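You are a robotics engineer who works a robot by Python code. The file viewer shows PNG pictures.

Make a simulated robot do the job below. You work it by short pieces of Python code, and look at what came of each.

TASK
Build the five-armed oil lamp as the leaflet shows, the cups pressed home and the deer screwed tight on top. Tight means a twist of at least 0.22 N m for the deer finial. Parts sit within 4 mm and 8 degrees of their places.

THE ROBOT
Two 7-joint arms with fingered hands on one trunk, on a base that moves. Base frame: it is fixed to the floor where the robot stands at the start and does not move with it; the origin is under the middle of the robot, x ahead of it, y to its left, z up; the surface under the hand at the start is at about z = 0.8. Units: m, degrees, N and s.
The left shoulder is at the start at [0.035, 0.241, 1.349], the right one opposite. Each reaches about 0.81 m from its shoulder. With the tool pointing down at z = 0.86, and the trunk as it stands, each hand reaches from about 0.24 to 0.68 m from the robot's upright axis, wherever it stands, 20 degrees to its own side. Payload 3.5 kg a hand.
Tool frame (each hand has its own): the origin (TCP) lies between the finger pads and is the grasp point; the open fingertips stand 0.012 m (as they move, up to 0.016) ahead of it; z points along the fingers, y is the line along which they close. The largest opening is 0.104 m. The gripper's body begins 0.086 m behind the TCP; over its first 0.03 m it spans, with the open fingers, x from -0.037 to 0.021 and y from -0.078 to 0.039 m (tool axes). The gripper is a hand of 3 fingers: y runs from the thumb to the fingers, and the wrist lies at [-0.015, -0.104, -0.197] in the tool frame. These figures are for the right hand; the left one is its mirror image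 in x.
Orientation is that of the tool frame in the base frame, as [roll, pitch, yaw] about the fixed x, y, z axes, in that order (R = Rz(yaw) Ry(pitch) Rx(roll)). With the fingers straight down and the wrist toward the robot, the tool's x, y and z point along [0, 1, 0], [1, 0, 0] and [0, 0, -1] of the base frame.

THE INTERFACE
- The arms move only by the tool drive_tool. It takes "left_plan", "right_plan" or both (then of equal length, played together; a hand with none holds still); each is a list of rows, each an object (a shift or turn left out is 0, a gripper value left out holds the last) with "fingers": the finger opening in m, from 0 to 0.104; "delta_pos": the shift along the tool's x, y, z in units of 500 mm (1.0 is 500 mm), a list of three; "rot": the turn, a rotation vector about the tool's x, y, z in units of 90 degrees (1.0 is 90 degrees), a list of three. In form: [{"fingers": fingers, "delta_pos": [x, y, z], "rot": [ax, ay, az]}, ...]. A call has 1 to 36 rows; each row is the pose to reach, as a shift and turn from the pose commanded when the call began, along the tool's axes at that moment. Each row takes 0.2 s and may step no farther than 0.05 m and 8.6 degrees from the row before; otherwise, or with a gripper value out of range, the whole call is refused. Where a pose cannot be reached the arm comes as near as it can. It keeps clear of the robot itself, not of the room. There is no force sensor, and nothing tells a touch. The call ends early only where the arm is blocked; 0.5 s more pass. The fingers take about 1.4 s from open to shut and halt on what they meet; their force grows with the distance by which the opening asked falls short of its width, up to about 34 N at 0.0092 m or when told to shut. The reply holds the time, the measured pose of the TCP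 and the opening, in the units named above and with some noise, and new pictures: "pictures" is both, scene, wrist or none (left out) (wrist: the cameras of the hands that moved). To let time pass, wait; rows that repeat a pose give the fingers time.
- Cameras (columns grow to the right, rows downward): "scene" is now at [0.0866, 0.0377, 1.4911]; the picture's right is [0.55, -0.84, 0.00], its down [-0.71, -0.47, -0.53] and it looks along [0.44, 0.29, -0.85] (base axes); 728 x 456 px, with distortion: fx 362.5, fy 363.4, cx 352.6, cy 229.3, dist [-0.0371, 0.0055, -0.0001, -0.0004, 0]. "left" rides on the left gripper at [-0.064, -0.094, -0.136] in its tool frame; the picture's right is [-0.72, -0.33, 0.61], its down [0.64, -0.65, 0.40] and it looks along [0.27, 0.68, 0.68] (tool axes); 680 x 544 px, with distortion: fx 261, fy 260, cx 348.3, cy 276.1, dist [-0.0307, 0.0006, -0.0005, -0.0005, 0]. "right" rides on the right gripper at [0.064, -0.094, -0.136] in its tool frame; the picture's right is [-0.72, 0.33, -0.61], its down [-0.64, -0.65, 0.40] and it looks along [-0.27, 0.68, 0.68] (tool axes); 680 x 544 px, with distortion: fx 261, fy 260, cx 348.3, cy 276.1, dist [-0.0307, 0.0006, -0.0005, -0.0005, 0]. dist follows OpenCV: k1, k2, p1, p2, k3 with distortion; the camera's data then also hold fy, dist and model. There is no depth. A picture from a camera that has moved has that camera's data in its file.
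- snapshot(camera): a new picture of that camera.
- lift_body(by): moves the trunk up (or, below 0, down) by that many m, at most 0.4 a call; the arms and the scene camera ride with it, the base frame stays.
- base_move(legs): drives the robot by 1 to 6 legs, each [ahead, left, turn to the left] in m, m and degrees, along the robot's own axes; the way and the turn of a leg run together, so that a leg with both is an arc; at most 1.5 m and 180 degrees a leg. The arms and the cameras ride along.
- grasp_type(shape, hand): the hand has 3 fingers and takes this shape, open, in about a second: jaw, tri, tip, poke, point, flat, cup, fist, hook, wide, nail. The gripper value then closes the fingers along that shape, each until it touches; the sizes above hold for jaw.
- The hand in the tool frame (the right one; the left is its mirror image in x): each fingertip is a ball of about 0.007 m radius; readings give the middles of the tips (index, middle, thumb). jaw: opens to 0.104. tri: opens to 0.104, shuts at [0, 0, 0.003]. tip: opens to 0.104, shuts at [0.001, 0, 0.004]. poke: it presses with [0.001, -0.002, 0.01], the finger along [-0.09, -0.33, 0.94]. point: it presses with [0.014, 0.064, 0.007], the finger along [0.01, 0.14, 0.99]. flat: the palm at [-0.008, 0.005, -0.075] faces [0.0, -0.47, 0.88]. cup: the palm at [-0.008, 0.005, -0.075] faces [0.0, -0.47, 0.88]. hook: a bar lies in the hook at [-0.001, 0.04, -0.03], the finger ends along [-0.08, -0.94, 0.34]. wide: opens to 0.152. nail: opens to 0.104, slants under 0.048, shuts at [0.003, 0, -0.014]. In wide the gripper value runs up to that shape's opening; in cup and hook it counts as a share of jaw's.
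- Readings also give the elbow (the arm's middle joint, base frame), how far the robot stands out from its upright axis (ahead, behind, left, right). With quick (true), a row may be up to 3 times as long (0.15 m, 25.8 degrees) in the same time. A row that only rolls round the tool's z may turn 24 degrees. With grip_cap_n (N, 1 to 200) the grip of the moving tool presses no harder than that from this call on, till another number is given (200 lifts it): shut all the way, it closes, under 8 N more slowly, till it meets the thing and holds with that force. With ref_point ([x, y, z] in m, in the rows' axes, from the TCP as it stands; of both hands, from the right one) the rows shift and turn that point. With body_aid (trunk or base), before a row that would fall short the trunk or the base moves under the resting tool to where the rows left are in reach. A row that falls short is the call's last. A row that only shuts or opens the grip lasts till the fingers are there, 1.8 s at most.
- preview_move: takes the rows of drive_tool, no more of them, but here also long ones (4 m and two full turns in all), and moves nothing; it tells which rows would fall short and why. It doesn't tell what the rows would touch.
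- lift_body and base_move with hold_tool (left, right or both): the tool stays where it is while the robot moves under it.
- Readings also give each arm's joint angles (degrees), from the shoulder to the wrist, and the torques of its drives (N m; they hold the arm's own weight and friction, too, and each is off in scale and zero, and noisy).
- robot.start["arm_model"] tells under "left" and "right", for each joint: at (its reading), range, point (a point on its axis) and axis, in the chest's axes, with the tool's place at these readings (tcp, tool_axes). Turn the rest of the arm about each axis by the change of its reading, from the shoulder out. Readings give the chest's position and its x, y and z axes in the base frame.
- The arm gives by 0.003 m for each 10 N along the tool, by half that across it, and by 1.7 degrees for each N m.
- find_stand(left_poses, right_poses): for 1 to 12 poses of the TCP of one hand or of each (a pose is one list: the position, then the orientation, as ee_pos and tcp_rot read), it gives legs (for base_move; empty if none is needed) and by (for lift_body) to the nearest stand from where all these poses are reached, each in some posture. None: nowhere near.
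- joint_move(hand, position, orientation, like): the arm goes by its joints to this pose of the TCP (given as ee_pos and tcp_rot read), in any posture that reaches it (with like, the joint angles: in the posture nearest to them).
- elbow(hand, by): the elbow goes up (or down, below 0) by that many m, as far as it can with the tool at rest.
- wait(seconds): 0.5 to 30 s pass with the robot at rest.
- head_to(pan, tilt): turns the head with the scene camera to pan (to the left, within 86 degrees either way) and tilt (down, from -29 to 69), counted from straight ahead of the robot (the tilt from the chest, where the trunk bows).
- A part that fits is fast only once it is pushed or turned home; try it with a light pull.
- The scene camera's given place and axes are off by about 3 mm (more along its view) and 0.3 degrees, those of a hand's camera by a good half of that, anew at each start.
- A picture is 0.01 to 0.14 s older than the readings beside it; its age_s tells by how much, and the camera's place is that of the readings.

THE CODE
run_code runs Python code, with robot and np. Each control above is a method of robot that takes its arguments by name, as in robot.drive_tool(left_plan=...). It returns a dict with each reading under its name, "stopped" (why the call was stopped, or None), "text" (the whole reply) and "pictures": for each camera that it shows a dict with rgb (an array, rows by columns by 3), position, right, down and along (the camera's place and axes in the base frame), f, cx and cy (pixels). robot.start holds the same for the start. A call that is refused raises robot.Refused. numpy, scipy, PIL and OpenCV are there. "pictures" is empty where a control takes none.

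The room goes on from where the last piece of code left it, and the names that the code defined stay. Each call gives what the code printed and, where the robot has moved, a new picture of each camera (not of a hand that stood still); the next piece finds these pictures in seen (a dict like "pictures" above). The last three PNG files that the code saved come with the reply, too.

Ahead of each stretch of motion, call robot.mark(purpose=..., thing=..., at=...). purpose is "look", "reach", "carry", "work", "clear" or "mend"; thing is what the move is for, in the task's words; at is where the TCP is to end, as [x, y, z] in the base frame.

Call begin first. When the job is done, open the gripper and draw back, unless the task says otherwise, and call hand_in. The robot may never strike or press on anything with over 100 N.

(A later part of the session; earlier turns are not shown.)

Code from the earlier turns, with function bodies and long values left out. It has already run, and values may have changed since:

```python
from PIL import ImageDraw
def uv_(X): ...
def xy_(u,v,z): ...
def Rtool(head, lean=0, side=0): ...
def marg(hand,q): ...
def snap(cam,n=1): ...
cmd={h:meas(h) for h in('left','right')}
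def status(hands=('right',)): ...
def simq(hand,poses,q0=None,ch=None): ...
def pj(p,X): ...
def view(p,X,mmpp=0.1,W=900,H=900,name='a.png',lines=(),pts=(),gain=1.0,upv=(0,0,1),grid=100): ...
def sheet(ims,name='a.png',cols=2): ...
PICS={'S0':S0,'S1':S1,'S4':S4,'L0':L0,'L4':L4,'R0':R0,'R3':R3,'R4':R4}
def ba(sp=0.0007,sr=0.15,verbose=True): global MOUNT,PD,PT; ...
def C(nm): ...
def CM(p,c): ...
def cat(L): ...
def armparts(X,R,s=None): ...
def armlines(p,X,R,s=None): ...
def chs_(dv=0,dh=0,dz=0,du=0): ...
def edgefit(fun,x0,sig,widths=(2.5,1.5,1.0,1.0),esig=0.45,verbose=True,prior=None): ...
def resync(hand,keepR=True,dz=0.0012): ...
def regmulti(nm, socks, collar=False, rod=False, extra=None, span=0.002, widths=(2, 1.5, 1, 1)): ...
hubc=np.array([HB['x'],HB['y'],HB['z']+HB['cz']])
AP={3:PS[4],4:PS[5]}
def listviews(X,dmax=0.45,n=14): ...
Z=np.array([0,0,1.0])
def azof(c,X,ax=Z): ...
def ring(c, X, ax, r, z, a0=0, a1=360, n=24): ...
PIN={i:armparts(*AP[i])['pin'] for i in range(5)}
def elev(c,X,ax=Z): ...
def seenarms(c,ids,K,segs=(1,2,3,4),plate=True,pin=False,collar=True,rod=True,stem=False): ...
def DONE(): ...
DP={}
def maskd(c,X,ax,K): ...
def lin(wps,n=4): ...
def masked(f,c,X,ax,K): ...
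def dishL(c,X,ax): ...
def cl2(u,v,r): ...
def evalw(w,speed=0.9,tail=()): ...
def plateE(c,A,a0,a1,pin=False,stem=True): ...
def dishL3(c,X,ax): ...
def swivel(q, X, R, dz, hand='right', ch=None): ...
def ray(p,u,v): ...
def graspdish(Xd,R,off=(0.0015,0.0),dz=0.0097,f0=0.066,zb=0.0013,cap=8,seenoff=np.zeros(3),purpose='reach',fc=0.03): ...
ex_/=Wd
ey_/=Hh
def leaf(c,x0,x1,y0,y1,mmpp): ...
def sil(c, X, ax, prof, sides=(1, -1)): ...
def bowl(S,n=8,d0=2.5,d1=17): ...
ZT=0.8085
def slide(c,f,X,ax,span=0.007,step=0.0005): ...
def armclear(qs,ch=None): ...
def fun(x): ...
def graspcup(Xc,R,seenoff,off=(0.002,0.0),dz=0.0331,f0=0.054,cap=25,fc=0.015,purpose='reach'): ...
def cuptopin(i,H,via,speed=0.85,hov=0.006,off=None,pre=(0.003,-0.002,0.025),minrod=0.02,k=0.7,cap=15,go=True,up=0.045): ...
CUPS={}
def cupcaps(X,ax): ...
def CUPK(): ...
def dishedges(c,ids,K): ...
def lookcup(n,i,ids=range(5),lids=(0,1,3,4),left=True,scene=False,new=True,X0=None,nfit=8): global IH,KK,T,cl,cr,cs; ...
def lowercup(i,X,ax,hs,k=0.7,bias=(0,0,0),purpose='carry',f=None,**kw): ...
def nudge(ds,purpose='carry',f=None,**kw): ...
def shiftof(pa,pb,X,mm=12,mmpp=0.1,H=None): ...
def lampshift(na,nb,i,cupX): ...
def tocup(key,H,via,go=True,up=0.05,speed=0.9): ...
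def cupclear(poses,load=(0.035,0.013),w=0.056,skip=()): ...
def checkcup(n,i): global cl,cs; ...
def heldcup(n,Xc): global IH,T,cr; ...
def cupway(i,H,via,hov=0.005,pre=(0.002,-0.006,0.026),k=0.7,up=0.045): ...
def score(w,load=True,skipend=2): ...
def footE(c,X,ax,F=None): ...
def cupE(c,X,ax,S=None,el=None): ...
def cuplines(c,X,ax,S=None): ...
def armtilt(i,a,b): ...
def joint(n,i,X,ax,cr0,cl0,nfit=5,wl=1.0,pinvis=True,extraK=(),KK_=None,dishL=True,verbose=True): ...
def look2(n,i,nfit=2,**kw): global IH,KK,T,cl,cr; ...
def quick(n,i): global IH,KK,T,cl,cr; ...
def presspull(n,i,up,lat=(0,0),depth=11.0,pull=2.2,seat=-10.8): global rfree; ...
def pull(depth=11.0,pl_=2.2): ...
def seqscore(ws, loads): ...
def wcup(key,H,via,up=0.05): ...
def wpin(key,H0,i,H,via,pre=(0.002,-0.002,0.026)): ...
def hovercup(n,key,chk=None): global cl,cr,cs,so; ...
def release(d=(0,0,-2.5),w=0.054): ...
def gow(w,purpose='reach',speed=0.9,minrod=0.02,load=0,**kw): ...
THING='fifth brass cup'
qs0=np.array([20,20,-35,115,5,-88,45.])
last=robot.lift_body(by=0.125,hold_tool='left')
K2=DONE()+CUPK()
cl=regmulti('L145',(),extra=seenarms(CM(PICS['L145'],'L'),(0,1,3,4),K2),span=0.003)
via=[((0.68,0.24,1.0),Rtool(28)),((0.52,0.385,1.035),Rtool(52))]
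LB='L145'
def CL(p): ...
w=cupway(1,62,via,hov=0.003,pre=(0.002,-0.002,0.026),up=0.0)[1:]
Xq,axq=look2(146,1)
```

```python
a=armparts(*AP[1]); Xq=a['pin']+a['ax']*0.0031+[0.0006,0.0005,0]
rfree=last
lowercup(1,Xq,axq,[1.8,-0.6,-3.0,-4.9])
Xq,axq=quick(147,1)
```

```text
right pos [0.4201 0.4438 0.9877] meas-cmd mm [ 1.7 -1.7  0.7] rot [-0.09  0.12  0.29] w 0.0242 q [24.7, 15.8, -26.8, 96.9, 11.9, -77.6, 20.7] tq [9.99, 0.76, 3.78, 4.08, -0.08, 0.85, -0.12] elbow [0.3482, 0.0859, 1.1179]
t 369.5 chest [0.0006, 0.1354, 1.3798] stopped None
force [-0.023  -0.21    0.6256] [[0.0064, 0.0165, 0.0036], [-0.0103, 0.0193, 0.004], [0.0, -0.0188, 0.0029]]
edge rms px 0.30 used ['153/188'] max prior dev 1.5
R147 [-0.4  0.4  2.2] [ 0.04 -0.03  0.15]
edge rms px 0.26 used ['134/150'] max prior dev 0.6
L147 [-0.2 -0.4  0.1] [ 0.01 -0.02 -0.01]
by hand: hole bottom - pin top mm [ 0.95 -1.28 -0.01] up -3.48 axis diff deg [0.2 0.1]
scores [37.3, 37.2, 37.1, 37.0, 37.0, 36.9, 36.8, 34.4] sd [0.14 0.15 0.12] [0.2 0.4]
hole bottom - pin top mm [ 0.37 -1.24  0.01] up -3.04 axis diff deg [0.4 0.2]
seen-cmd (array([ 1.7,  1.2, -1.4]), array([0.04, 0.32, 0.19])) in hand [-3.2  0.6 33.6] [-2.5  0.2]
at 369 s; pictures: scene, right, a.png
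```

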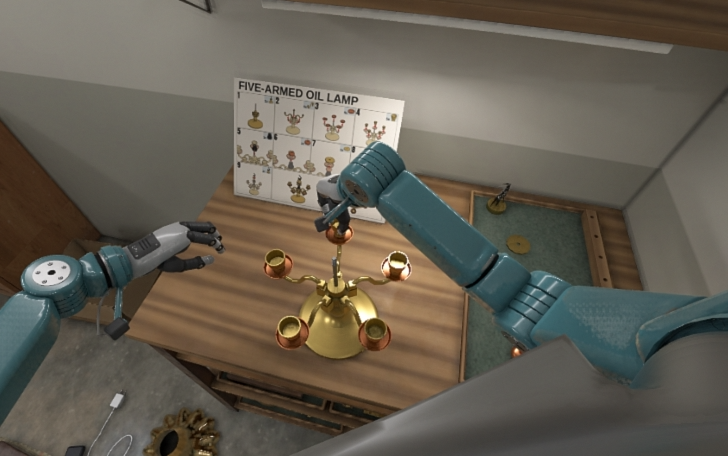

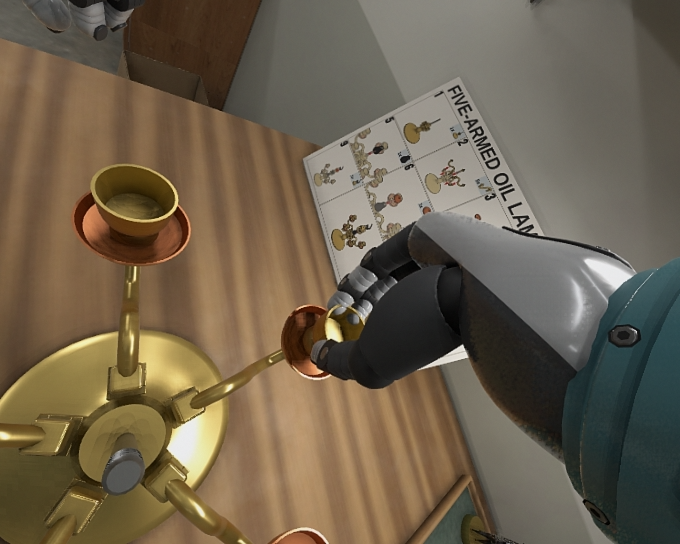

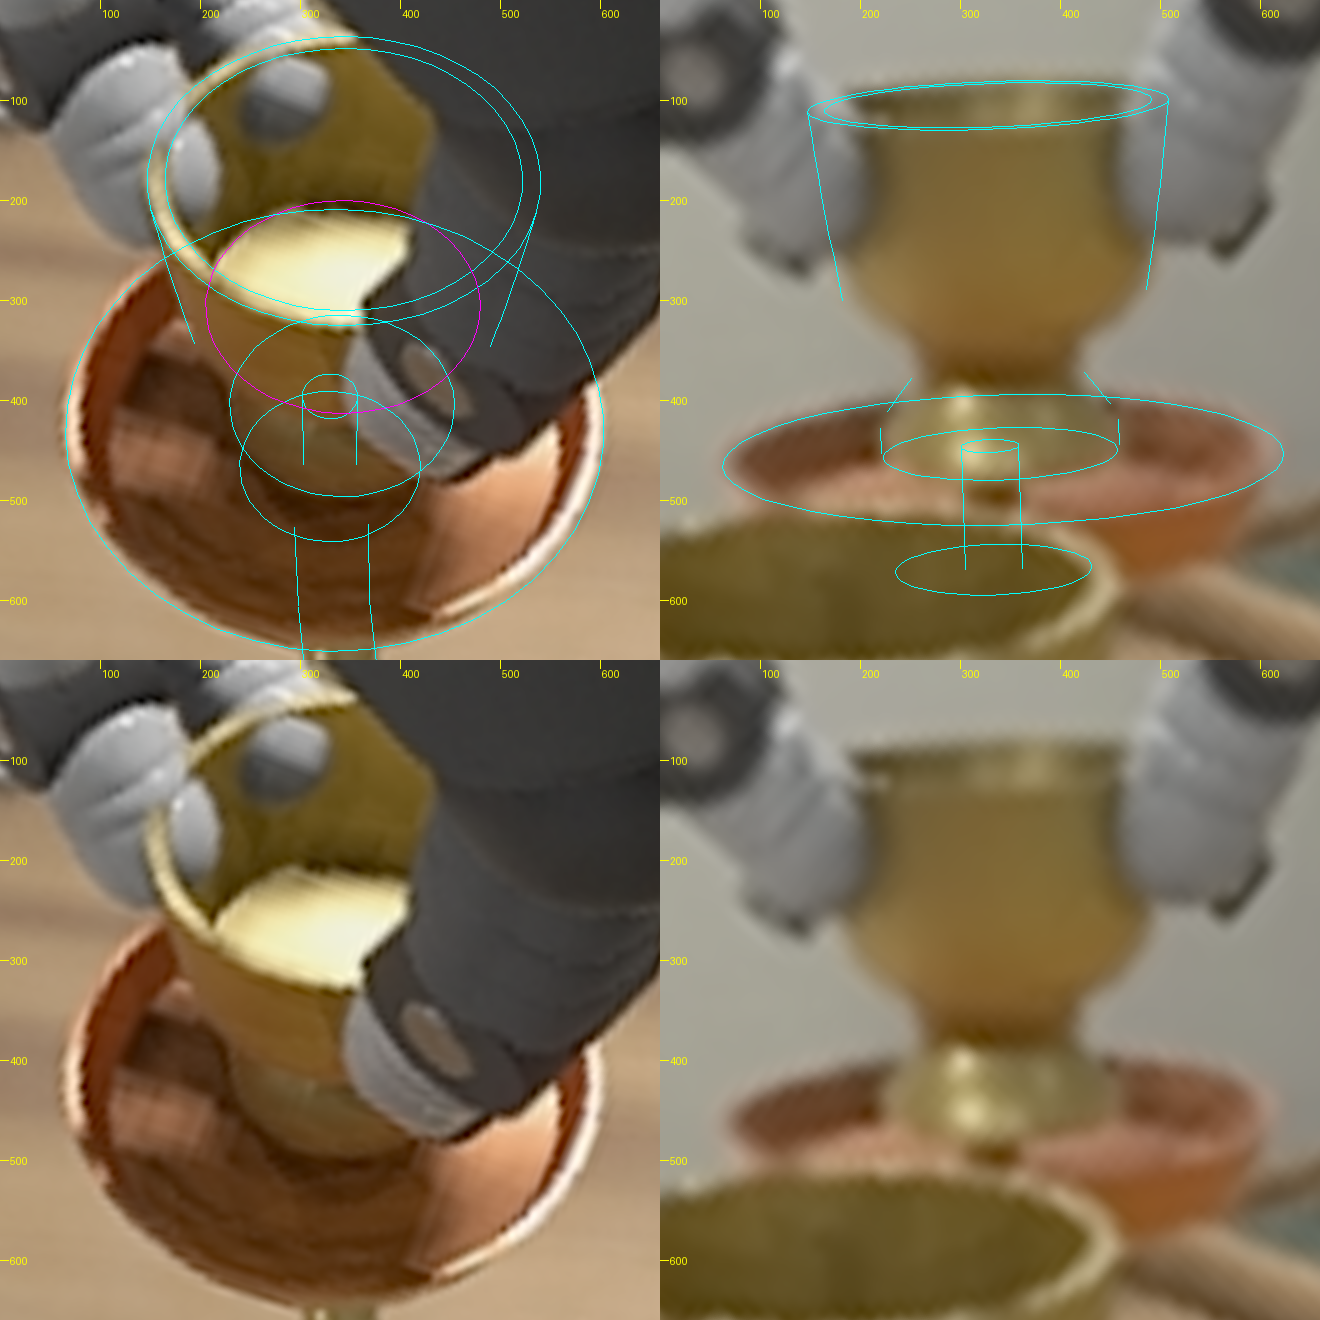

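```python
r1=last
a=armparts(*AP[1]); Xq=a['pin']+a['ax']*-0.0031+[0.0004,-0.0008,0]
lowercup(1,Xq,axq,[-3.1,-4.2,-6.2,-8.6])
Xq,axq=quick(148,1)
```

```text
right pos [0.4184 0.4456 0.9804] meas-cmd mm [ 0.8 -0.5 -1.1] rot [ 0.19  0.17 -0.3 ] w 0.0242 q [24.2, 15.5, -27.1, 96.1, 10.6, -76.3, 21.3] tq [9.73, 0.76, 3.54, 4.06, -0.15, 0.72, -0.13] elbow [0.3409, 0.0833, 1.1192]
t 370.5 chest [0.0005, 0.1353, 1.3798] stopped None
force [-0.1121  0.5872  0.081 ] [[0.0064, 0.0165, 0.0036], [-0.0103, 0.0193, 0.004], [0.0, -0.0188, 0.0029]]
edge rms px 0.29 used ['141/185'] max prior dev 1.3
R148 [-1.3 -0.9  1. ] [-0.07 -0.16  0.16]
edge rms px 0.26 used ['133/150'] max prior dev 0.4
L148 [-0.2 -0.3 -0.1] [ 0.02 -0.02 -0.01]
by hand: hole bottom - pin top mm [ 0.05  0.16 -0.01] up -9.41 axis diff deg [0. 0.]
scores [36.5, 36.5, 36.5, 36.5, 36.4, 36.4, 36.4, 34.0] sd [0.16 0.17 0.14] [0.2 0.4]
hole bottom - pin top mm [ 0.6   0.41 -0.03] up -9.49 axis diff deg [-0.4 -0.1]
seen-cmd (array([ 1.7,  1.8, -2.3]), array([ 0.06,  0.2 , -0.32])) in hand [-3.6  1.  33.7] [-2.2 -0.1]
at 371 s; pictures: scene, right, a.png
```

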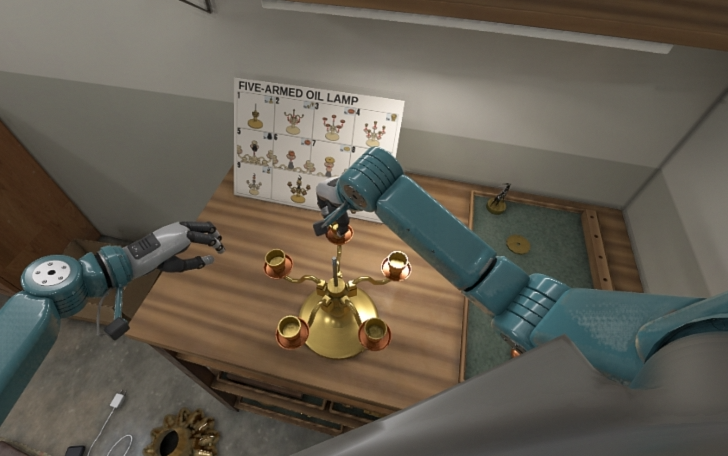

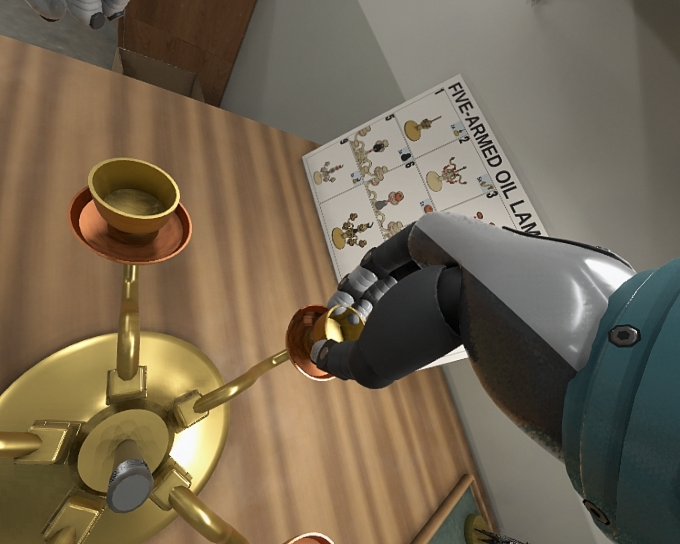

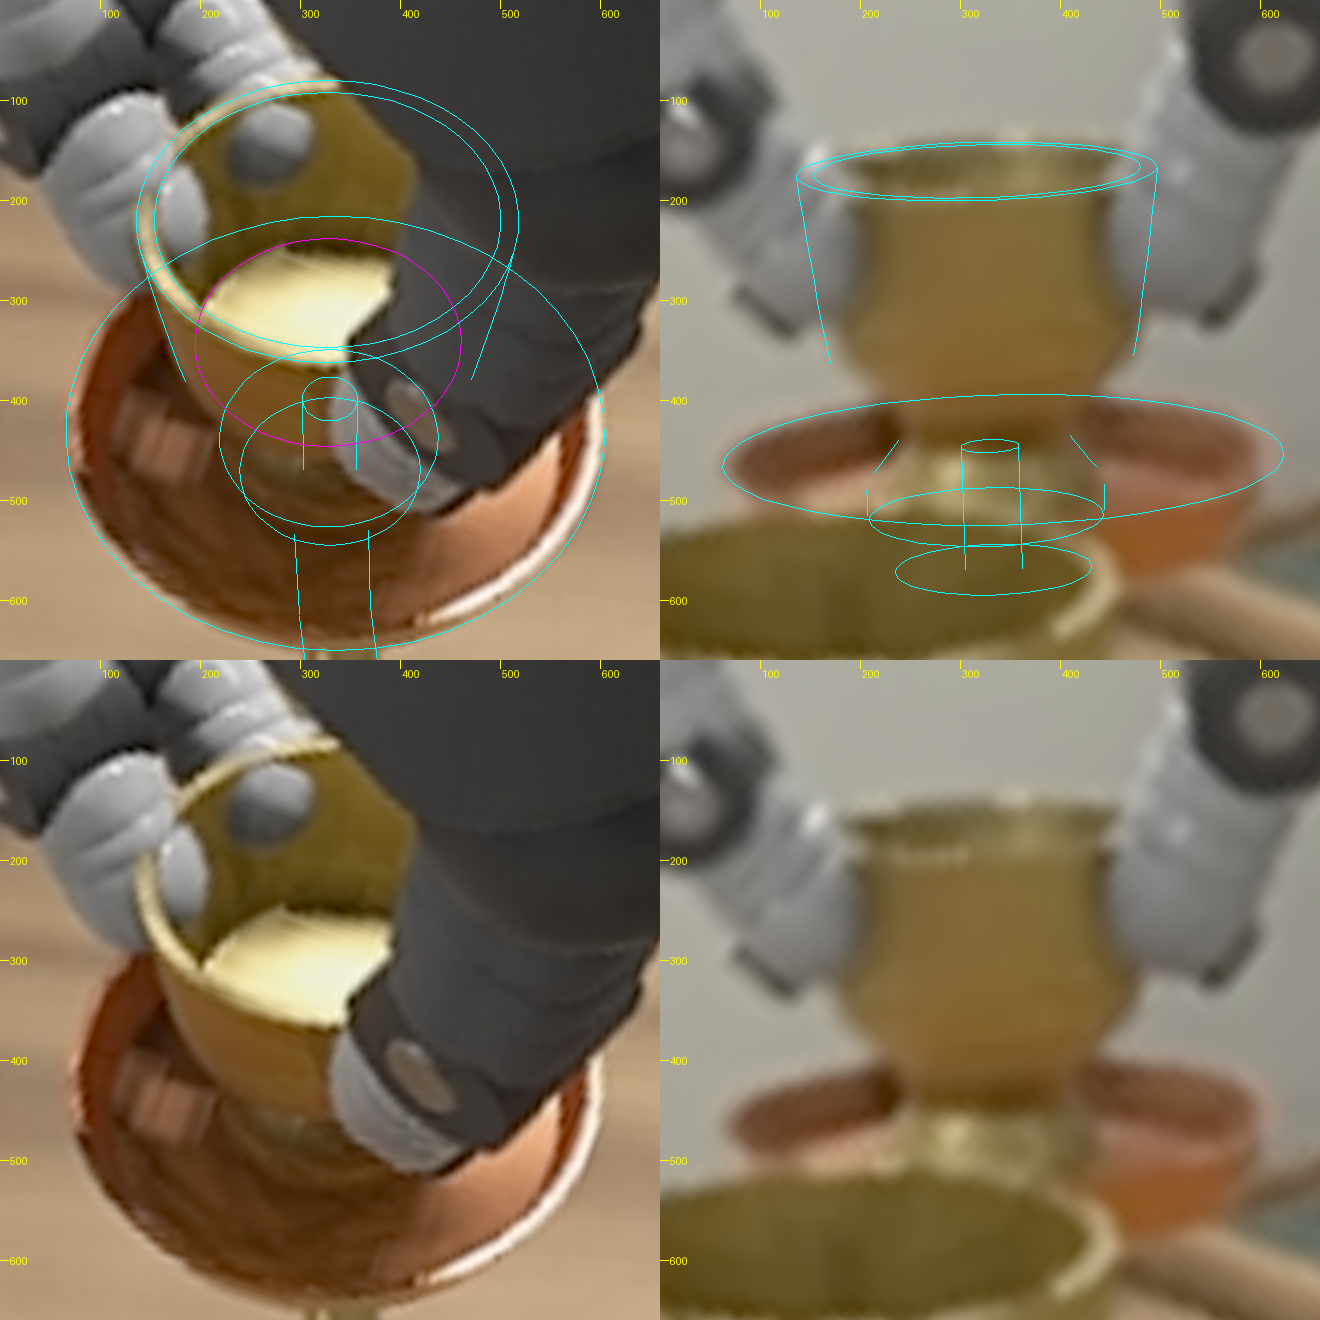

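```python
Fz=presspull(149,1,-9.45,lat=(-0.4,-0.4),depth=12.0)
if Fz>10.5: pull(12.0,2.6); Xq,axq=quick(150,1)
def dishside(na,nb,i):
    pa,pb=PICS['L%d'%na],PICS['L%d'%nb]; c=CL(pa); fr=azof(c,DP[i][0],Z); rt=np.cross(Z,fr)
    print(na,nb,'dish right',shiftof(pa,pb,DP[i][0]+rt*0.023+[0,0,0.005],6,H=6),'dish left',shiftof(pa,pb,DP[i][0]-rt*0.025+[0,0,0.009],5,H=4),'cup',shiftof(pa,pb,PIN[i]+[0,0,0.028],9,H=5),'rod',shiftof(pa,pb,PT['rod'],8))
dishside(148,149,1); dishside(148,150,1); dishside(149,150,1)
```

```text
right pos [0.4186 0.4475 0.9746] meas-cmd mm [1.4 1.8 6.4] rot [ 0.64 -0.07 -0.29] w 0.0226 q [23.8, 15.3, -27.2, 95.1, 10.1, -74.5, 21.4] tq [3.02, 2.19, 1.51, 0.01, 0.41, -0.27, -0.21] elbow [0.3421, 0.0841, 1.118]
t 371.6 chest [-0.0011, 0.1363, 1.3797] stopped None
force [ 0.6455 -1.2228 13.0815] vs free [ 0.6455 -1.2228 13.0815] [[0.0062, 0.0149, 0.0024], [-0.0111, 0.0202, 0.0022], [0.0001, -0.0182, 0.0021]]
right pos [0.4171 0.4455 0.9805] meas-cmd mm [-0.1 -0.2 -2.3] rot [ 0.24  0.03 -0.4 ] w 0.0217 q [23.8, 15.5, -27.1, 96.5, 10.3, -76.2, 21.5] tq [10.87, 0.41, 3.73, 4.57, -0.05, 0.63, -0.1] elbow [0.3409, 0.0841, 1.1164]
t 372.6 chest [-0.0003, 0.1348, 1.3789] stopped None
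force [  0.3144   2.6332 -15.6866] vs free [ 0.9519  1.4874 -2.5441] [[0.0062, 0.0149, 0.0024], [-0.0105, 0.018, 0.0027], [-0.0002, -0.019, 0.002]]
edge rms px 0.33 used ['137/186'] max prior dev 2.4
R150 [-0.9  0.1  2. ] [ 0.05 -0.18  0.29]
edge rms px 0.26 used ['131/150'] max prior dev 0.6
L150 [-0.4 -0.4  0. ] [ 0.   -0.03  0.01]
by hand: hole bottom - pin top mm [-0.3   0.12  0.01] up -10.15 axis diff deg [-0.4 -0.3]
scores [31.6, 31.3, 30.6, 30.4, 30.0, 27.6, 27.0, 25.9] sd [0.18 0.19 0.15] [0.2 0.5]
hole bottom - pin top mm [ 0.88 -0.01 -0.03] up -8.89 axis diff deg [-1.6 -0.6]
seen-cmd (array([ 1.2,  1.8, -4.1]), array([ 0.35,  0.19, -0.36])) in hand [-4.7  1.5 32.5] [-1.3 -0.8]
148 149 dish right (-2.2, -1.9, 0.93) dish left (-2.0, -3.5, 1.0) cup (-2.3, -3.8, 0.97) rod (-0.7, -0.2, 0.9)
148 150 dish right (0.7, 1.3, 0.92) dish left (0.9, 2.1, 1.0) cup (1.2, 0.8, 0.97) rod (0.2, 0.1, 0.97)
149 150 dish right (1.8, 4.3, 0.89) dish left (3.0, 5.4, 0.97) cup (3.4, 4.6, 1.0) rod (0.9, 0.3, 0.95)
at 373 s; pictures: scene, a.png
```

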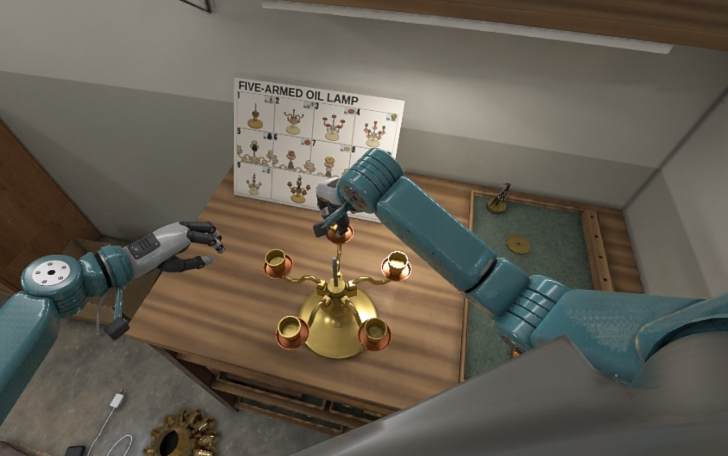

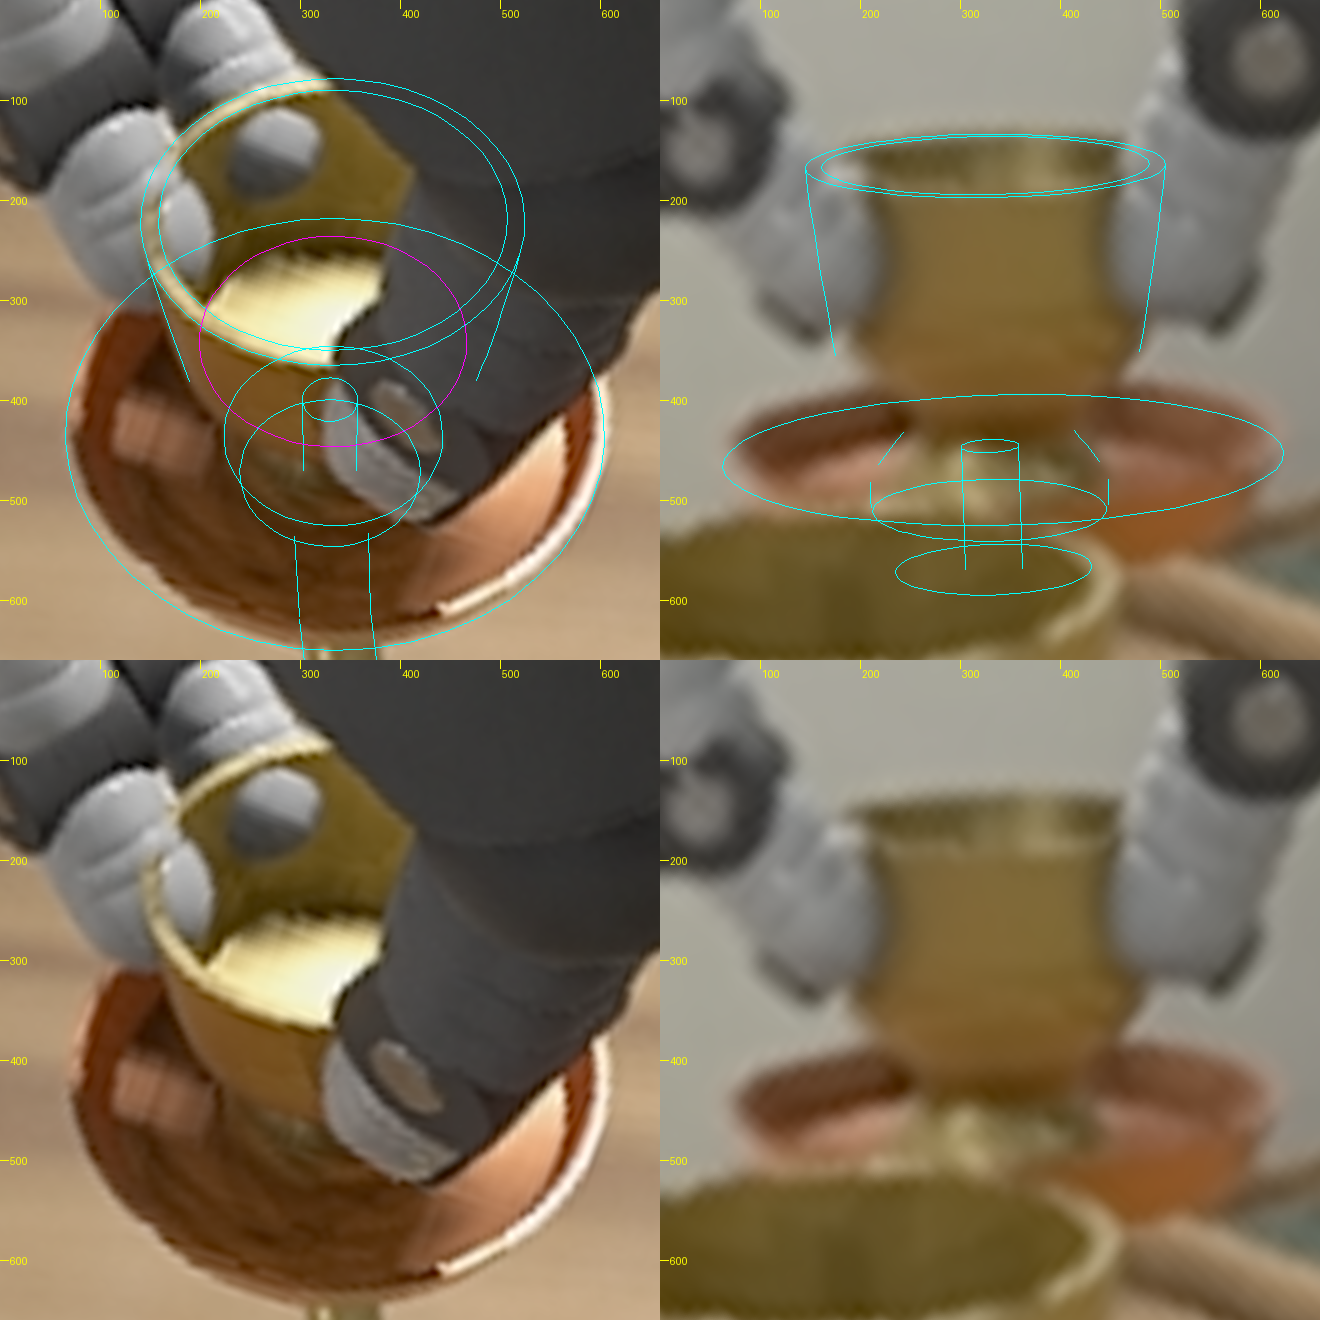

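```python
CUPS[1]=(PIN[1]-armparts(*AP[1])['ax']*0.0106,armparts(*AP[1])['ax'])
o_=PT['lbl']; print(o_,ex_,ey_)
ctr=(PT['lbl']+PT['lbr']+PT['ltl']+PT['ltr'])/4; print(listviews(ctr,0.62,25))
ims=[leaf(C(nm),-0.01,0.43,-0.01,0.31,0.45) for nm in('R137','R146','S143','L145')]
sheet(ims,'a.png',2)
```

```text
[0.4658 0.8253 0.809 ] [ 0.3424 -0.9393 -0.0209] [0.4758 0.1542 0.8659]
['R92:412/az-140/el22', 'R91:417/az-139/el23', 'R90:419/az-138/el25', 'R149:421/az-139/el25', 'R148:422/az-139/el25', 'R150:423/az-139/el25', 'R147:425/az-138/el26', 'R146:429/az-138/el27', 'R60:440/az-157/el22', 'R59:445/az-156/el22', 'R58:447/az-157/el22', 'R62:476/az-153/el17', 'R88:477/az-156/el20', 'R61:477/az-153/el17', 'R87:482/az-156/el21', 'L61:490/az-165/el13', 'L58:490/az-165/el13', 'L59:490/az-165/el13', 'L63:490/az-165/el13', 'L60:490/az-165/el13', 'L62:490/az-165/el13', 'R86:491/az-155/el21', 'L4:491/az-165/el13', 'L41:491/az-165/el13', 'L44:491/az-165/el13']
at 373 s; pictures: a.png
```

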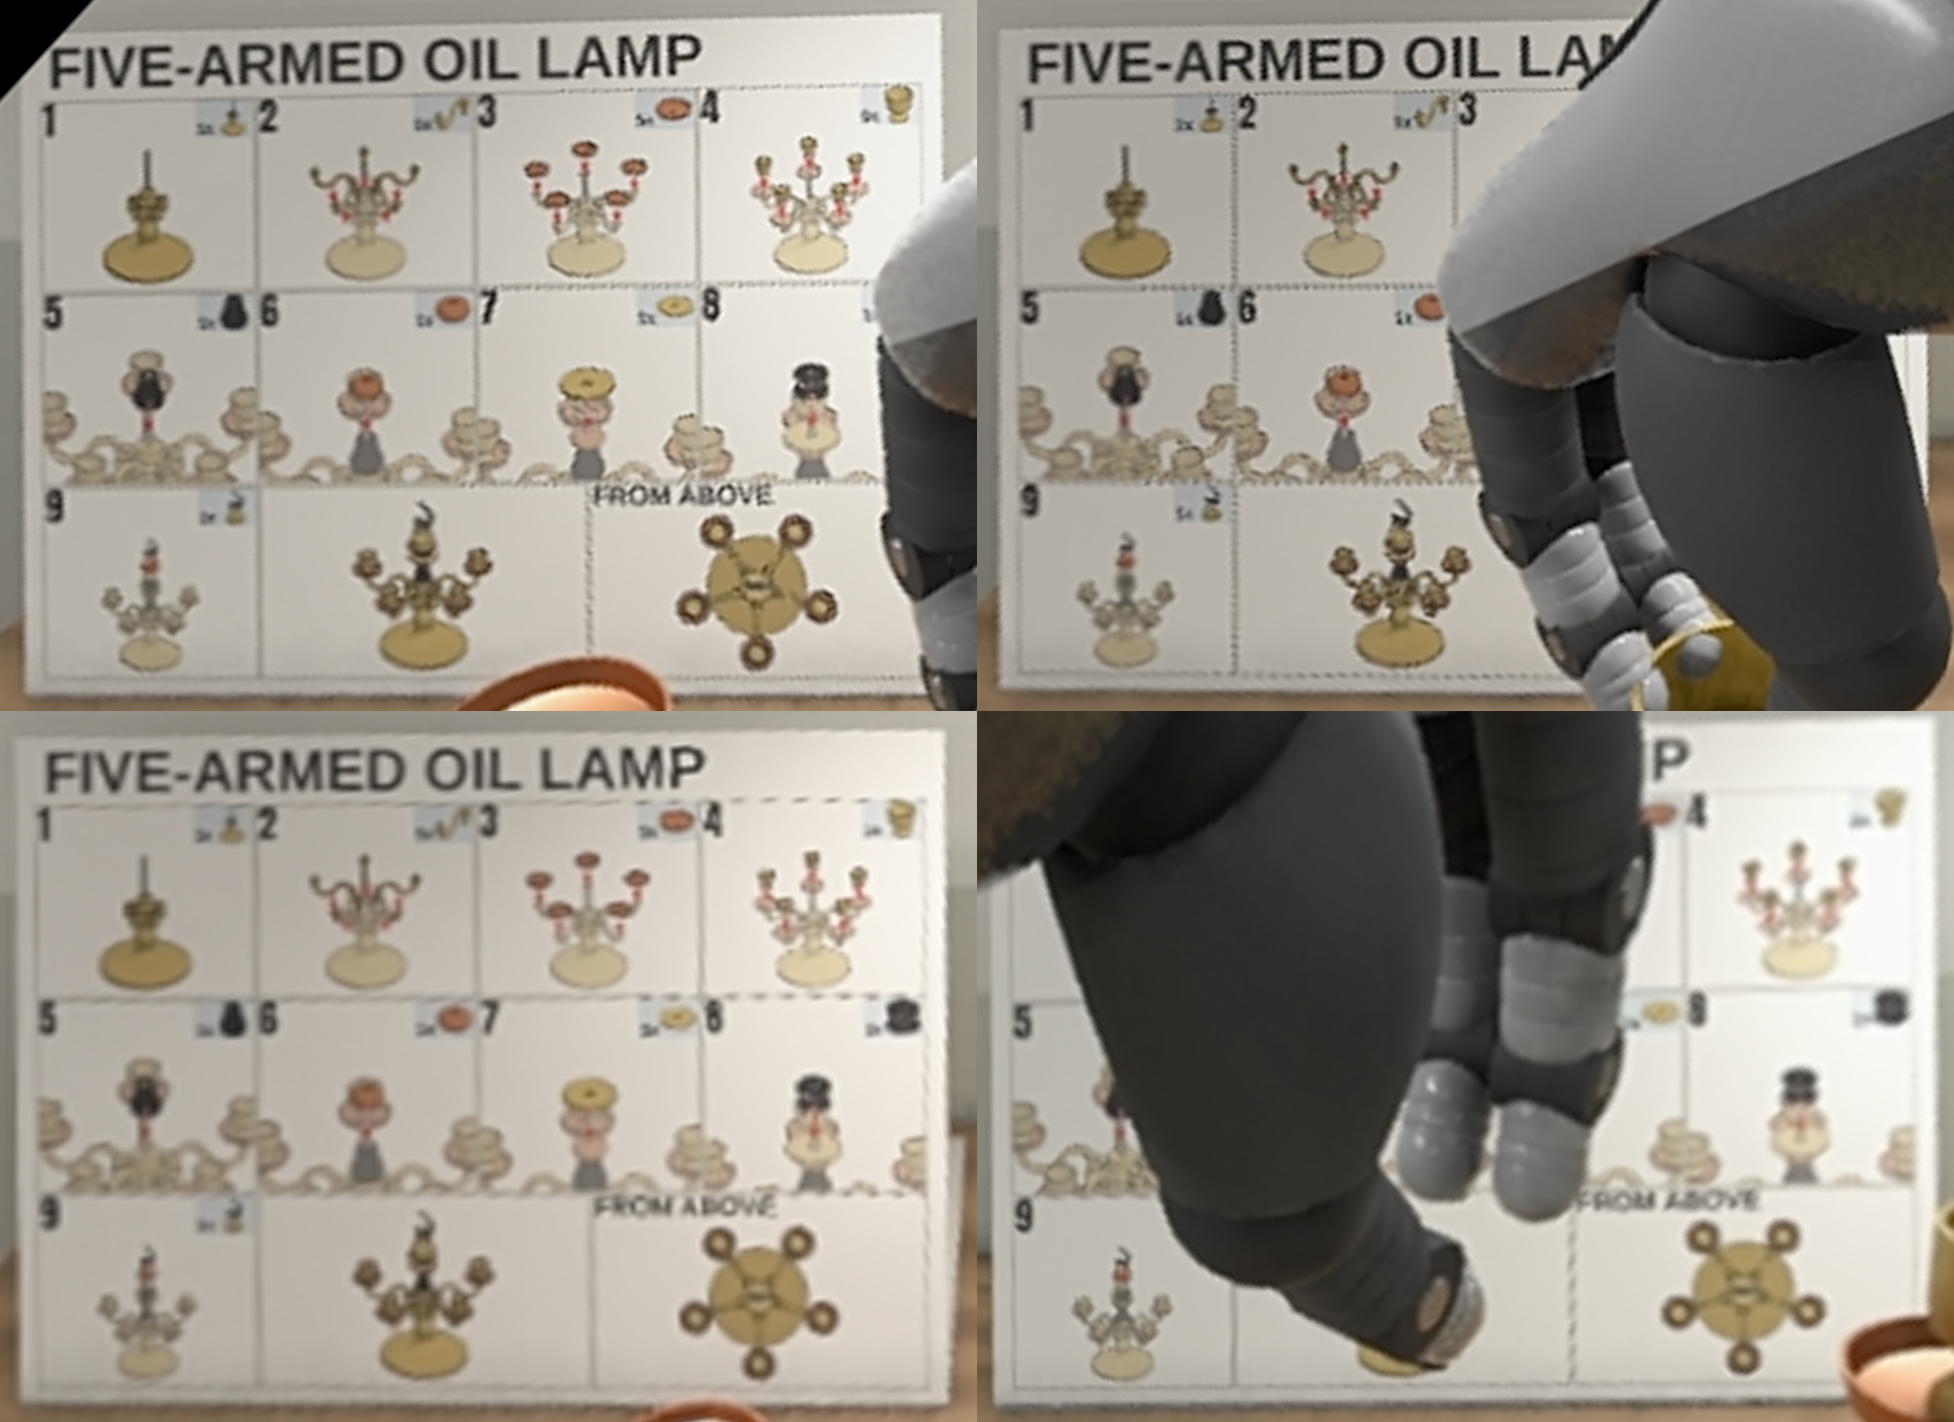

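```python
PP={'cone':np.array([0.5769,-0.030,ZT]),'bead':xy_(0.44,-0.113,ZT),'spool':xy_(0.463,-0.283,ZT),'disc':np.array([0.719,0.1204,ZT]),'deer':np.array([0.81,0.21,ZT])}
for k,v in PP.items(): print(k,v,listviews(v+[0,0,0.012],0.33,22))
```

```text
cone [ 0.5769 -0.03    0.8085] ['R64:146/az66/el86', 'R63:163/az52/el87', 'R7:174/az155/el77', 'R5:175/az-170/el75', 'R6:182/az-170/el74', 'R99:195/az-138/el40', 'R65:206/az71/el87', 'R104:212/az173/el53', 'R98:216/az-137/el47', 'R8:219/az156/el80', 'R85:226/az152/el37', 'R84:246/az152/el43', 'R4:253/az178/el75', 'R107:267/az-171/el39', 'R106:269/az-170/el39', 'R129:289/az138/el33', 'R93:295/az-174/el35', 'R128:310/az139/el39', 'R38:311/az76/el80']
bead [0.4528 0.0364 0.8085] ['R85:143/az151/el74', 'R84:173/az151/el77', 'R99:208/az-86/el37', 'R107:211/az-130/el52', 'R106:213/az-129/el52', 'R128:223/az122/el61', 'R136:224/az147/el45', 'R93:225/az-142/el48', 'R21:226/az78/el29', 'R20:226/az78/el29', 'R98:229/az-85/el43', 'R18:230/az77/el30', 'R19:231/az77/el30', 'R16:239/az77/el34', 'R17:239/az77/el33', 'R22:241/az77/el35', 'R135:253/az146/el51']
spool [ 0.5299 -0.1168  0.8085] ['R99:142/az-169/el63', 'R98:169/az-168/el68', 'R7:199/az84/el58', 'R104:214/az128/el52', 'R107:237/az161/el45', 'R106:238/az162/el45', 'R8:239/az84/el64', 'R4:261/az101/el70', 'R93:264/az163/el39']
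disc [0.719  0.1204 0.8085] ['R144:162/az83/el75', 'R143:199/az84/el78', 'R73:205/az-124/el45', 'R72:218/az-123/el48', 'R72b:218/az-123/el48', 'R57:222/az-120/el62', 'R64:245/az-134/el37', 'R113:247/az146/el40', 'R74:251/az-123/el55', 'R63:256/az-134/el40', 'R89:257/az-166/el41', 'R112:269/az148/el46', 'R122:279/az176/el34', 'R7:279/az-143/el37', 'R145:284/az84/el82', 'R65:285/az-135/el46', 'R142:292/az87/el82', 'R121:298/az177/el40', 'R5:299/az-140/el34', 'R6:303/az-140/el35', 'R8:310/az-143/el44', 'R71:312/az-127/el58']
deer [0.81   0.21   0.8085] ['R144:186/az-150/el58', 'R143:219/az-150/el63', 'R40:264/az-119/el35', 'R41:265/az-119/el35', 'R39:271/az-119/el38', 'R42:275/az-119/el38', 'R113:295/az177/el32', 'R145:298/az-151/el71', 'R57:301/az-128/el41', 'R142:307/az-150/el70', 'R73:308/az-129/el28', 'R112:315/az178/el38', 'R72:317/az-129/el31', 'R72b:317/az-129/el31']
at 373 s; pictures: none, as the robot has not moved
```

```python
def gal(k,nms,mm=0.14,dz=0.012,W=400,lines=None,gain=1.7):
    o=[]
    for nm in nms:
        c=C(nm); im=view(c,PP[k]+[0,0,dz],mm,W,W,None,gain=gain,grid=0,lines=lines(c) if lines else ())['im']; ImageDraw.Draw(im).text((5,5),'%s %s el%.0f'%(k,nm,elev(c,PP[k]+[0,0,dz])),fill=(255,255,0)); o.append(im)
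    return o
ims=gal('cone',['R99','R98','R85','R129'],dz=0.018)+gal('bead',['R85','R99','R21','R136'])+gal('spool',['R99','R107','R93','R104'])+gal('disc',['R144','R73','R64','R122'],mm=0.18,dz=0.002)
sheet(ims,'a.png',4)
```

```text
at 373 s; pictures: a.png
```

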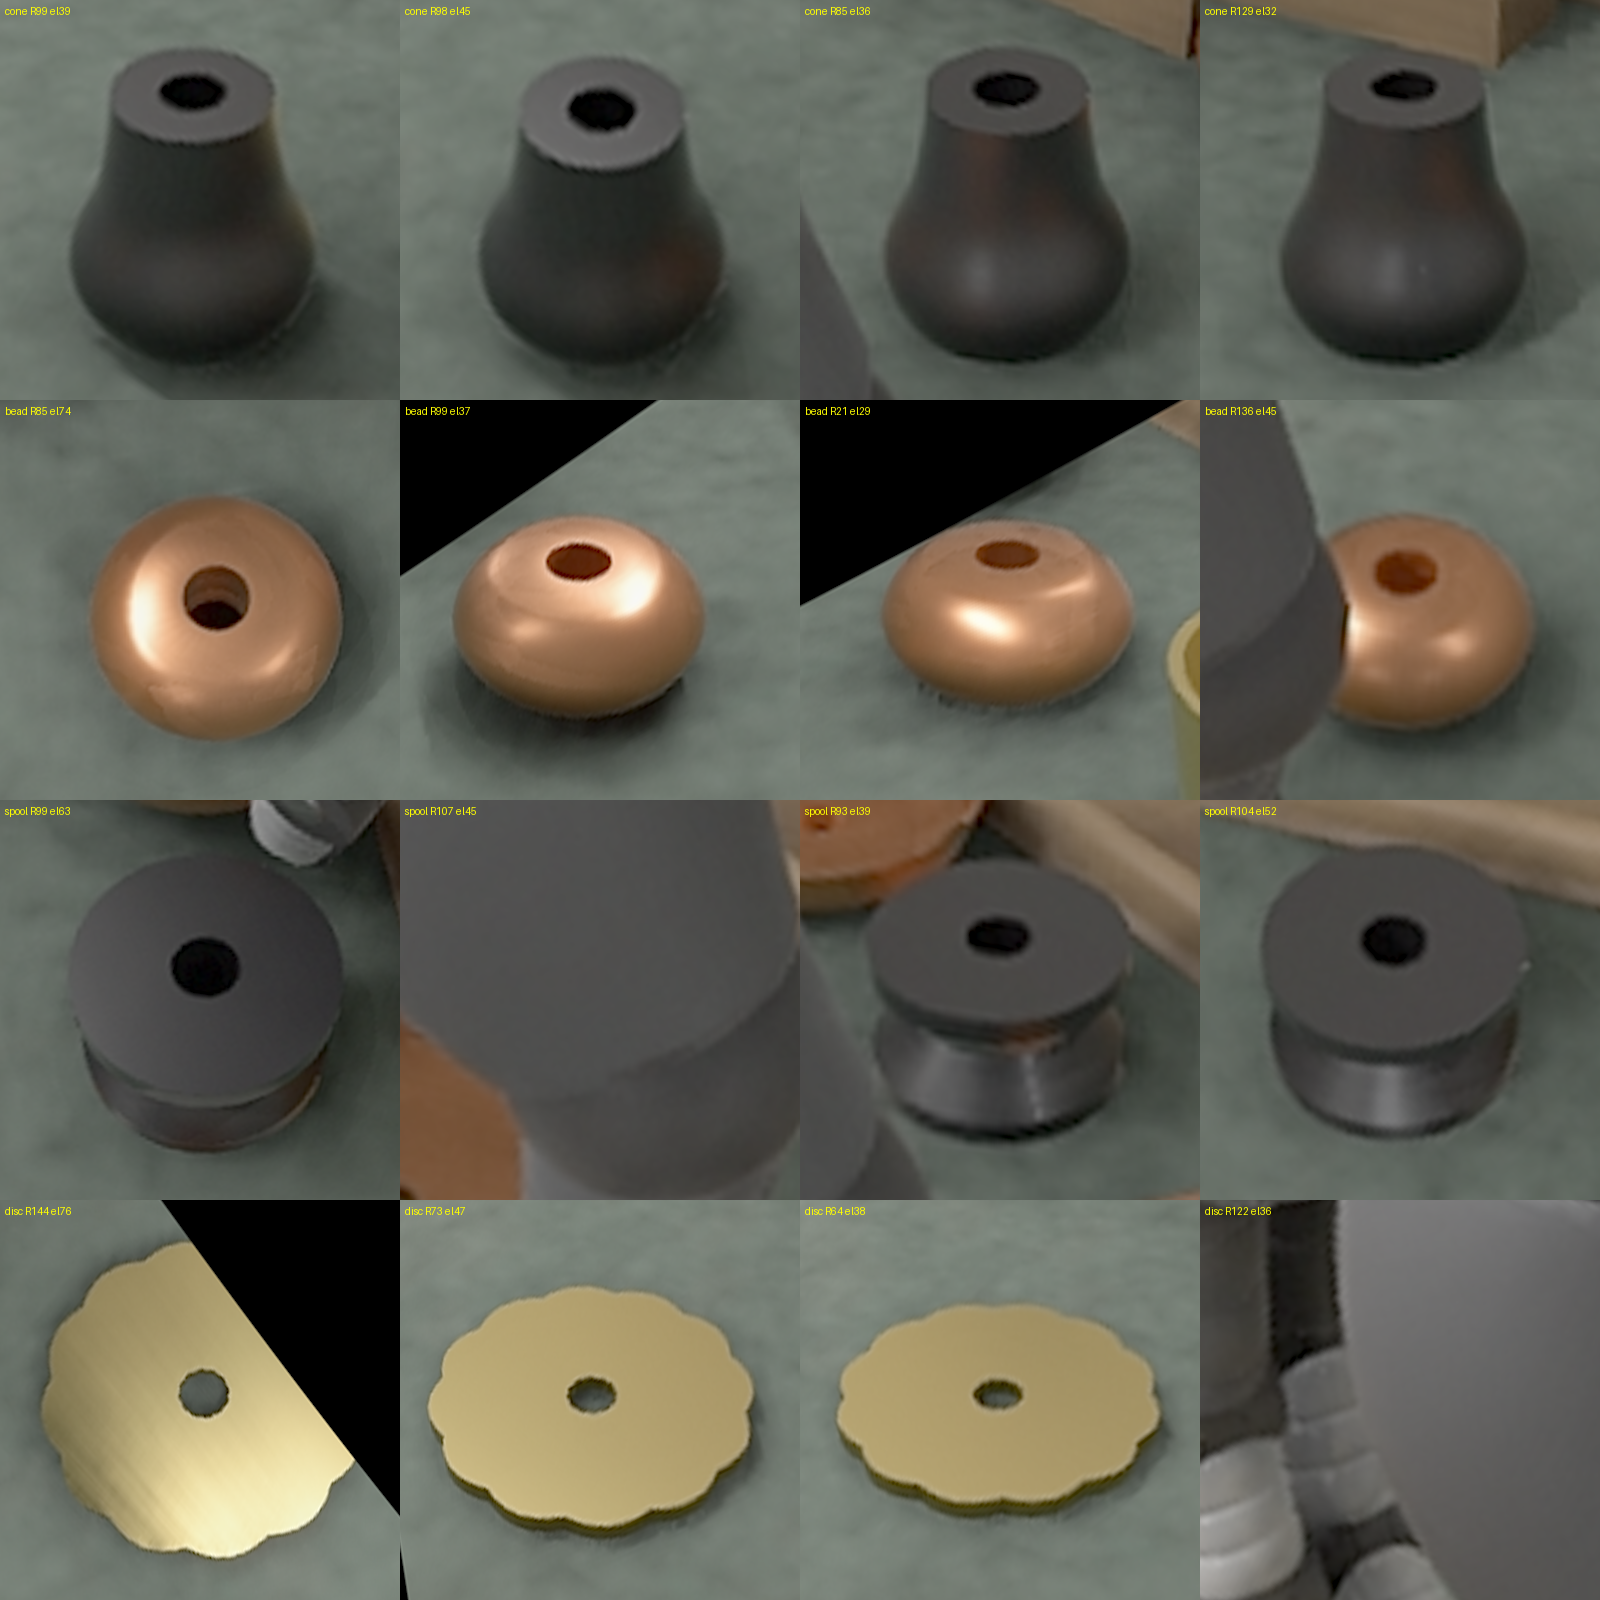

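```python
from scipy.interpolate import CubicSpline,PchipInterpolator
ZF=0.8098  # tray floor as the hand camera sees it
MD={'cone':np.array([35.,4.4,13.0,16.3,17.4,16.6,14.3,12.4,11.4,10.9]),'bead':np.array([17.5,4.4,11.5,17.3]),'spool':np.array([20.,4.4,17.8,17.8,2.5,11.5]),'disc':np.array([3.,4.4,29.,27.,0.])}
CZ=np.array([0,0.13,0.26,0.38,0.52,0.67,0.84,1.0])
def prof(k,S,n=24,z0=0.03,z1=0.97):
    t=np.linspace(z0,z1,n); z=t*S[0]
    if k=='cone': f=CubicSpline(CZ*S[0],S[2:10],bc_type='natural'); return np.c_[f(z),z,f(z,1)]
    if k=='bead': u=2*t-1; b=1-(S[2]/S[3])**2; r=S[3]*np.sqrt(1-b*u*u); return np.c_[r,z,-S[3]**2*b*u/r*2/S[0]]
    if k=='spool':
        f=lambda z:np.interp(z,[0,S[4],S[0]/2,S[0]-S[4],S[0]],[S[3],S[3],S[5],S[2],S[2]]); return np.c_[f(z),z,(f(z+0.01)-f(z-0.01))/0.02]
def silok(c,X,ax,p,lim=0.9):
    v=c['position']-X; h=v@ax; D=np.linalg.norm(v-h*ax); return np.abs((p[:,0]/1000+p[:,2]*(h-p[:,1]/1000))/D)<lim
def scal(X,ax,S,z,e0=None,n=96):
    e1=np.array([1.,0,0]) if e0 is None else e0; e1=e1-ax*(e1@ax); e1=e1/np.linalg.norm(e1); e2=np.cross(ax,e1); t=(np.arange(n)+0.5)/n*2*np.pi
    g=lambda t:(S[3]+(S[2]-S[3])*np.abs(np.sin(6*t)))[:,None]/1000*(np.cos(t+S[4])[:,None]*e1+np.sin(t+S[4])[:,None]*e2)
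    Tn=g(t+1e-4)-g(t-1e-4); return X+ax*z/1000+g(t),Tn/np.linalg.norm(Tn,axis=1)[:,None]
def partE(k,c,X0,ax0,S0=None):
    # returns f(c,X,ax,S) with a fixed set of edge points, chosen for this view
    S0=MD[k] if S0 is None else S0; el=elev(c,X0+ax0*S0[0]/1000,ax0); elb=elev(c,X0,ax0)
    if k!='disc': ok=silok(c,X0,ax0,prof(k,S0))
    if k=='spool':
        p=prof(k,S0); ok&=(p[:,1]<S0[4]-0.3)|(p[:,1]>S0[0]-S0[4]+0.3)|((np.abs(p[:,1]-S0[0]/2)>1.5)&(abs(el)<20))
    def f(c,X,ax,S=None):
        S=S0 if S is None else S; L=[]
        if el>15: L.append(ring(c,X,ax,S[1],S[0],n=20))
        if k=='cone':
            L.append(ring(c,X,ax,S[9],S[0],n=32) if el>8 else ring(c,X,ax,S[9],S[0],-70,70,12))
            if elb<30: L.append(ring(c,X,ax,S[2],0,-60,60,12))
        if k=='bead':
            if el<32: L.append(ring(c,X,ax,S[2],S[0],*((125,235) if el>0 else (-55,55)),12)); L.append(ring(c,X,ax,S[2],0,*((-55,55) if elb>0 else (125,235)),12))
        if k=='spool':
            L.append(ring(c,X,ax,S[2],S[0],n=40) if el>8 else ring(c,X,ax,S[2],S[0],-75,75,14)); L.append(ring(c,X,ax,S[3],0,-70,70,20))
        if k=='disc':
            L.append(scal(X,ax,S,S[0]))
            if el<60: P_,T_=scal(X,ax,S,0); m=((scal(X0,ax0,S0,0)[0]-X0)@azof(c,X0,ax0))>0.012; L.append((P_[m],T_[m]))
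        elif ok.any():
            if k in('bead','cone') and el>32: L.append(silaz(k,c,X,ax,S,el))
            else: L.append(sil(c,X,ax,prof(k,S)[ok]))
        return cat(L)
    return f
def silaz(k,c,X,ax,S,el):
    # outline of the belly, sampled by azimuth (for steep views)
    p=prof(k,S,60,0.0,1.0 if k=='bead' else 0.45); v=c['position']-X; h=v@ax; e1=v-h*ax; D=np.linalg.norm(e1); e1=e1/D; e2=np.cross(ax,e1)
    cp=(p[:,0]/1000+p[:,2]*(h-p[:,1]/1000))/D; o=np.argsort(cp); az=np.radians(np.linspace(0,360,44,endpoint=False) if k=='bead' else np.linspace(-112,112,30))
    r,z,s=[np.interp(np.cos(az),cp[o],p[o,j]) for j in range(3)]; rad=np.cos(az)[:,None]*e1+np.sin(az)[:,None]*e2; P_=X+r[:,None]/1000*rad+z[:,None]/1000*ax
    inr=(np.cos(az)>=cp.min())&(np.cos(az)<=cp.max()); t=np.where(inr[:,None],np.cross(rad-s[:,None]*ax,c['position']-P_),np.cross(ax,rad)); L=[(P_,t/np.linalg.norm(t,axis=1)[:,None])]
    if k=='cone' and el<62: L.append(sil(c,X,ax,prof(k,S,6,0.72,0.97)))
    return cat(L)
def partpts(k,c,X,ax,S=None): return list(partE(k,c,X,ax,S)(c,X,ax)[0])
def fitshape(k,nms,sigS,P0=None,K={}):
    P0=np.r_[PP[k][:2],ZF] if P0 is None else P0; cs_=[C(nm) for nm in nms]; S0=MD[k]; ns=len(S0); fs=[]; X0=[]
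    for nm,c in zip(nms,cs_):
        f=partE(k,c,P0,Z); Xs=slide(c,f,P0,Z,span=0.004,step=0.0004); Xs=c['position']+(Xs-c['position'])*(ZF-c['position'][2])/(Xs[2]-c['position'][2]); u=pj(c,f(c,Xs,Z)[0]); H,W=c['rgb'].shape[:2]
        ok=(u[:,0]>4)&(u[:,0]<W-5)&(u[:,1]>4)&(u[:,1]<H-5); fs.append((f,ok)); X0.append(Xs)
    fun=lambda x:[(c,*(a[ok] for a in f(c,X+x[ns+3*j:ns+3*j+3],Z,x[:ns]))) for j,(c,(f,ok),X) in enumerate(zip(cs_,fs,X0))]
    x,sd=edgefit(fun,np.r_[S0,np.zeros(3*len(nms))],np.r_[sigS,np.tile([0.002,0.002,0.0008],len(nms))],widths=(2,1.3,0.9,0.8))
    MD[k]=x[:ns]; Xs=np.array([X+x[ns+3*j:ns+3*j+3] for j,X in enumerate(X0)]); print(k,MD[k].round(2),sd[:ns].round(2),'\n at',Xs.mean(0),'spread mm',(Xs.std(0)*1000).round(1)); PP[k]=Xs.mean(0)
    return [view(c,X+[0,0,MD[k][0]/2000],0.12 if k!='disc' else 0.16,400,400,None,gain=1.7,grid=0,pts=partpts(k,c,X,Z))['im'] for c,X in zip(cs_,Xs)]
ims=fitshape('cone',['R99','R98','R85','R129','R128','R84','R121'],[2,0.5]+[1.2]*8)[:4]
ims+=fitshape('bead',['R85','R99','R21','R98','R84','R18'],[2,0.5,1.5,1])[:4]
ims+=fitshape('spool',['R99','R98','R104','R136','R135'],[2,0.5,1,1,0.5,0.5])[:4]
sheet(ims,'a.png',4)
```

```text
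edge rms px 0.13 used ['91/94', '90/94', '92/94', '94/100', '92/94', '85/94', '23/24'] max prior dev 1.3
cone [36.11  4.18 14.17 16.68 17.38 16.05 13.7  12.25 11.16 10.92] [0.31 0.04 0.33 0.16 0.07 0.12 0.13 0.08 0.06 0.04] 
 at [ 0.576  -0.0298  0.8096] spread mm [0.6 0.7 0.6]
edge rms px 0.18 used ['53/64', '56/64', '61/79', '56/64', '54/64', '74/90'] max prior dev 1.5
bead [18.1   4.38 10.78 17.57] [0.1  0.02 0.11 0.04] 
 at [0.4507 0.0358 0.8098] spread mm [1.1 0.9 0.8]
edge rms px 0.18 used ['63/88', '63/88', '81/88', '86/88', '87/88'] max prior dev 1.1
spool [21.98  4.34 17.93 17.6   2.5  11.5 ] [0.12 0.03 0.05 0.07 0.5  0.5 ] 
 at [ 0.5304 -0.118   0.8094] spread mm [0.9 0.6 0.4]
at 373 s; pictures: a.png
```

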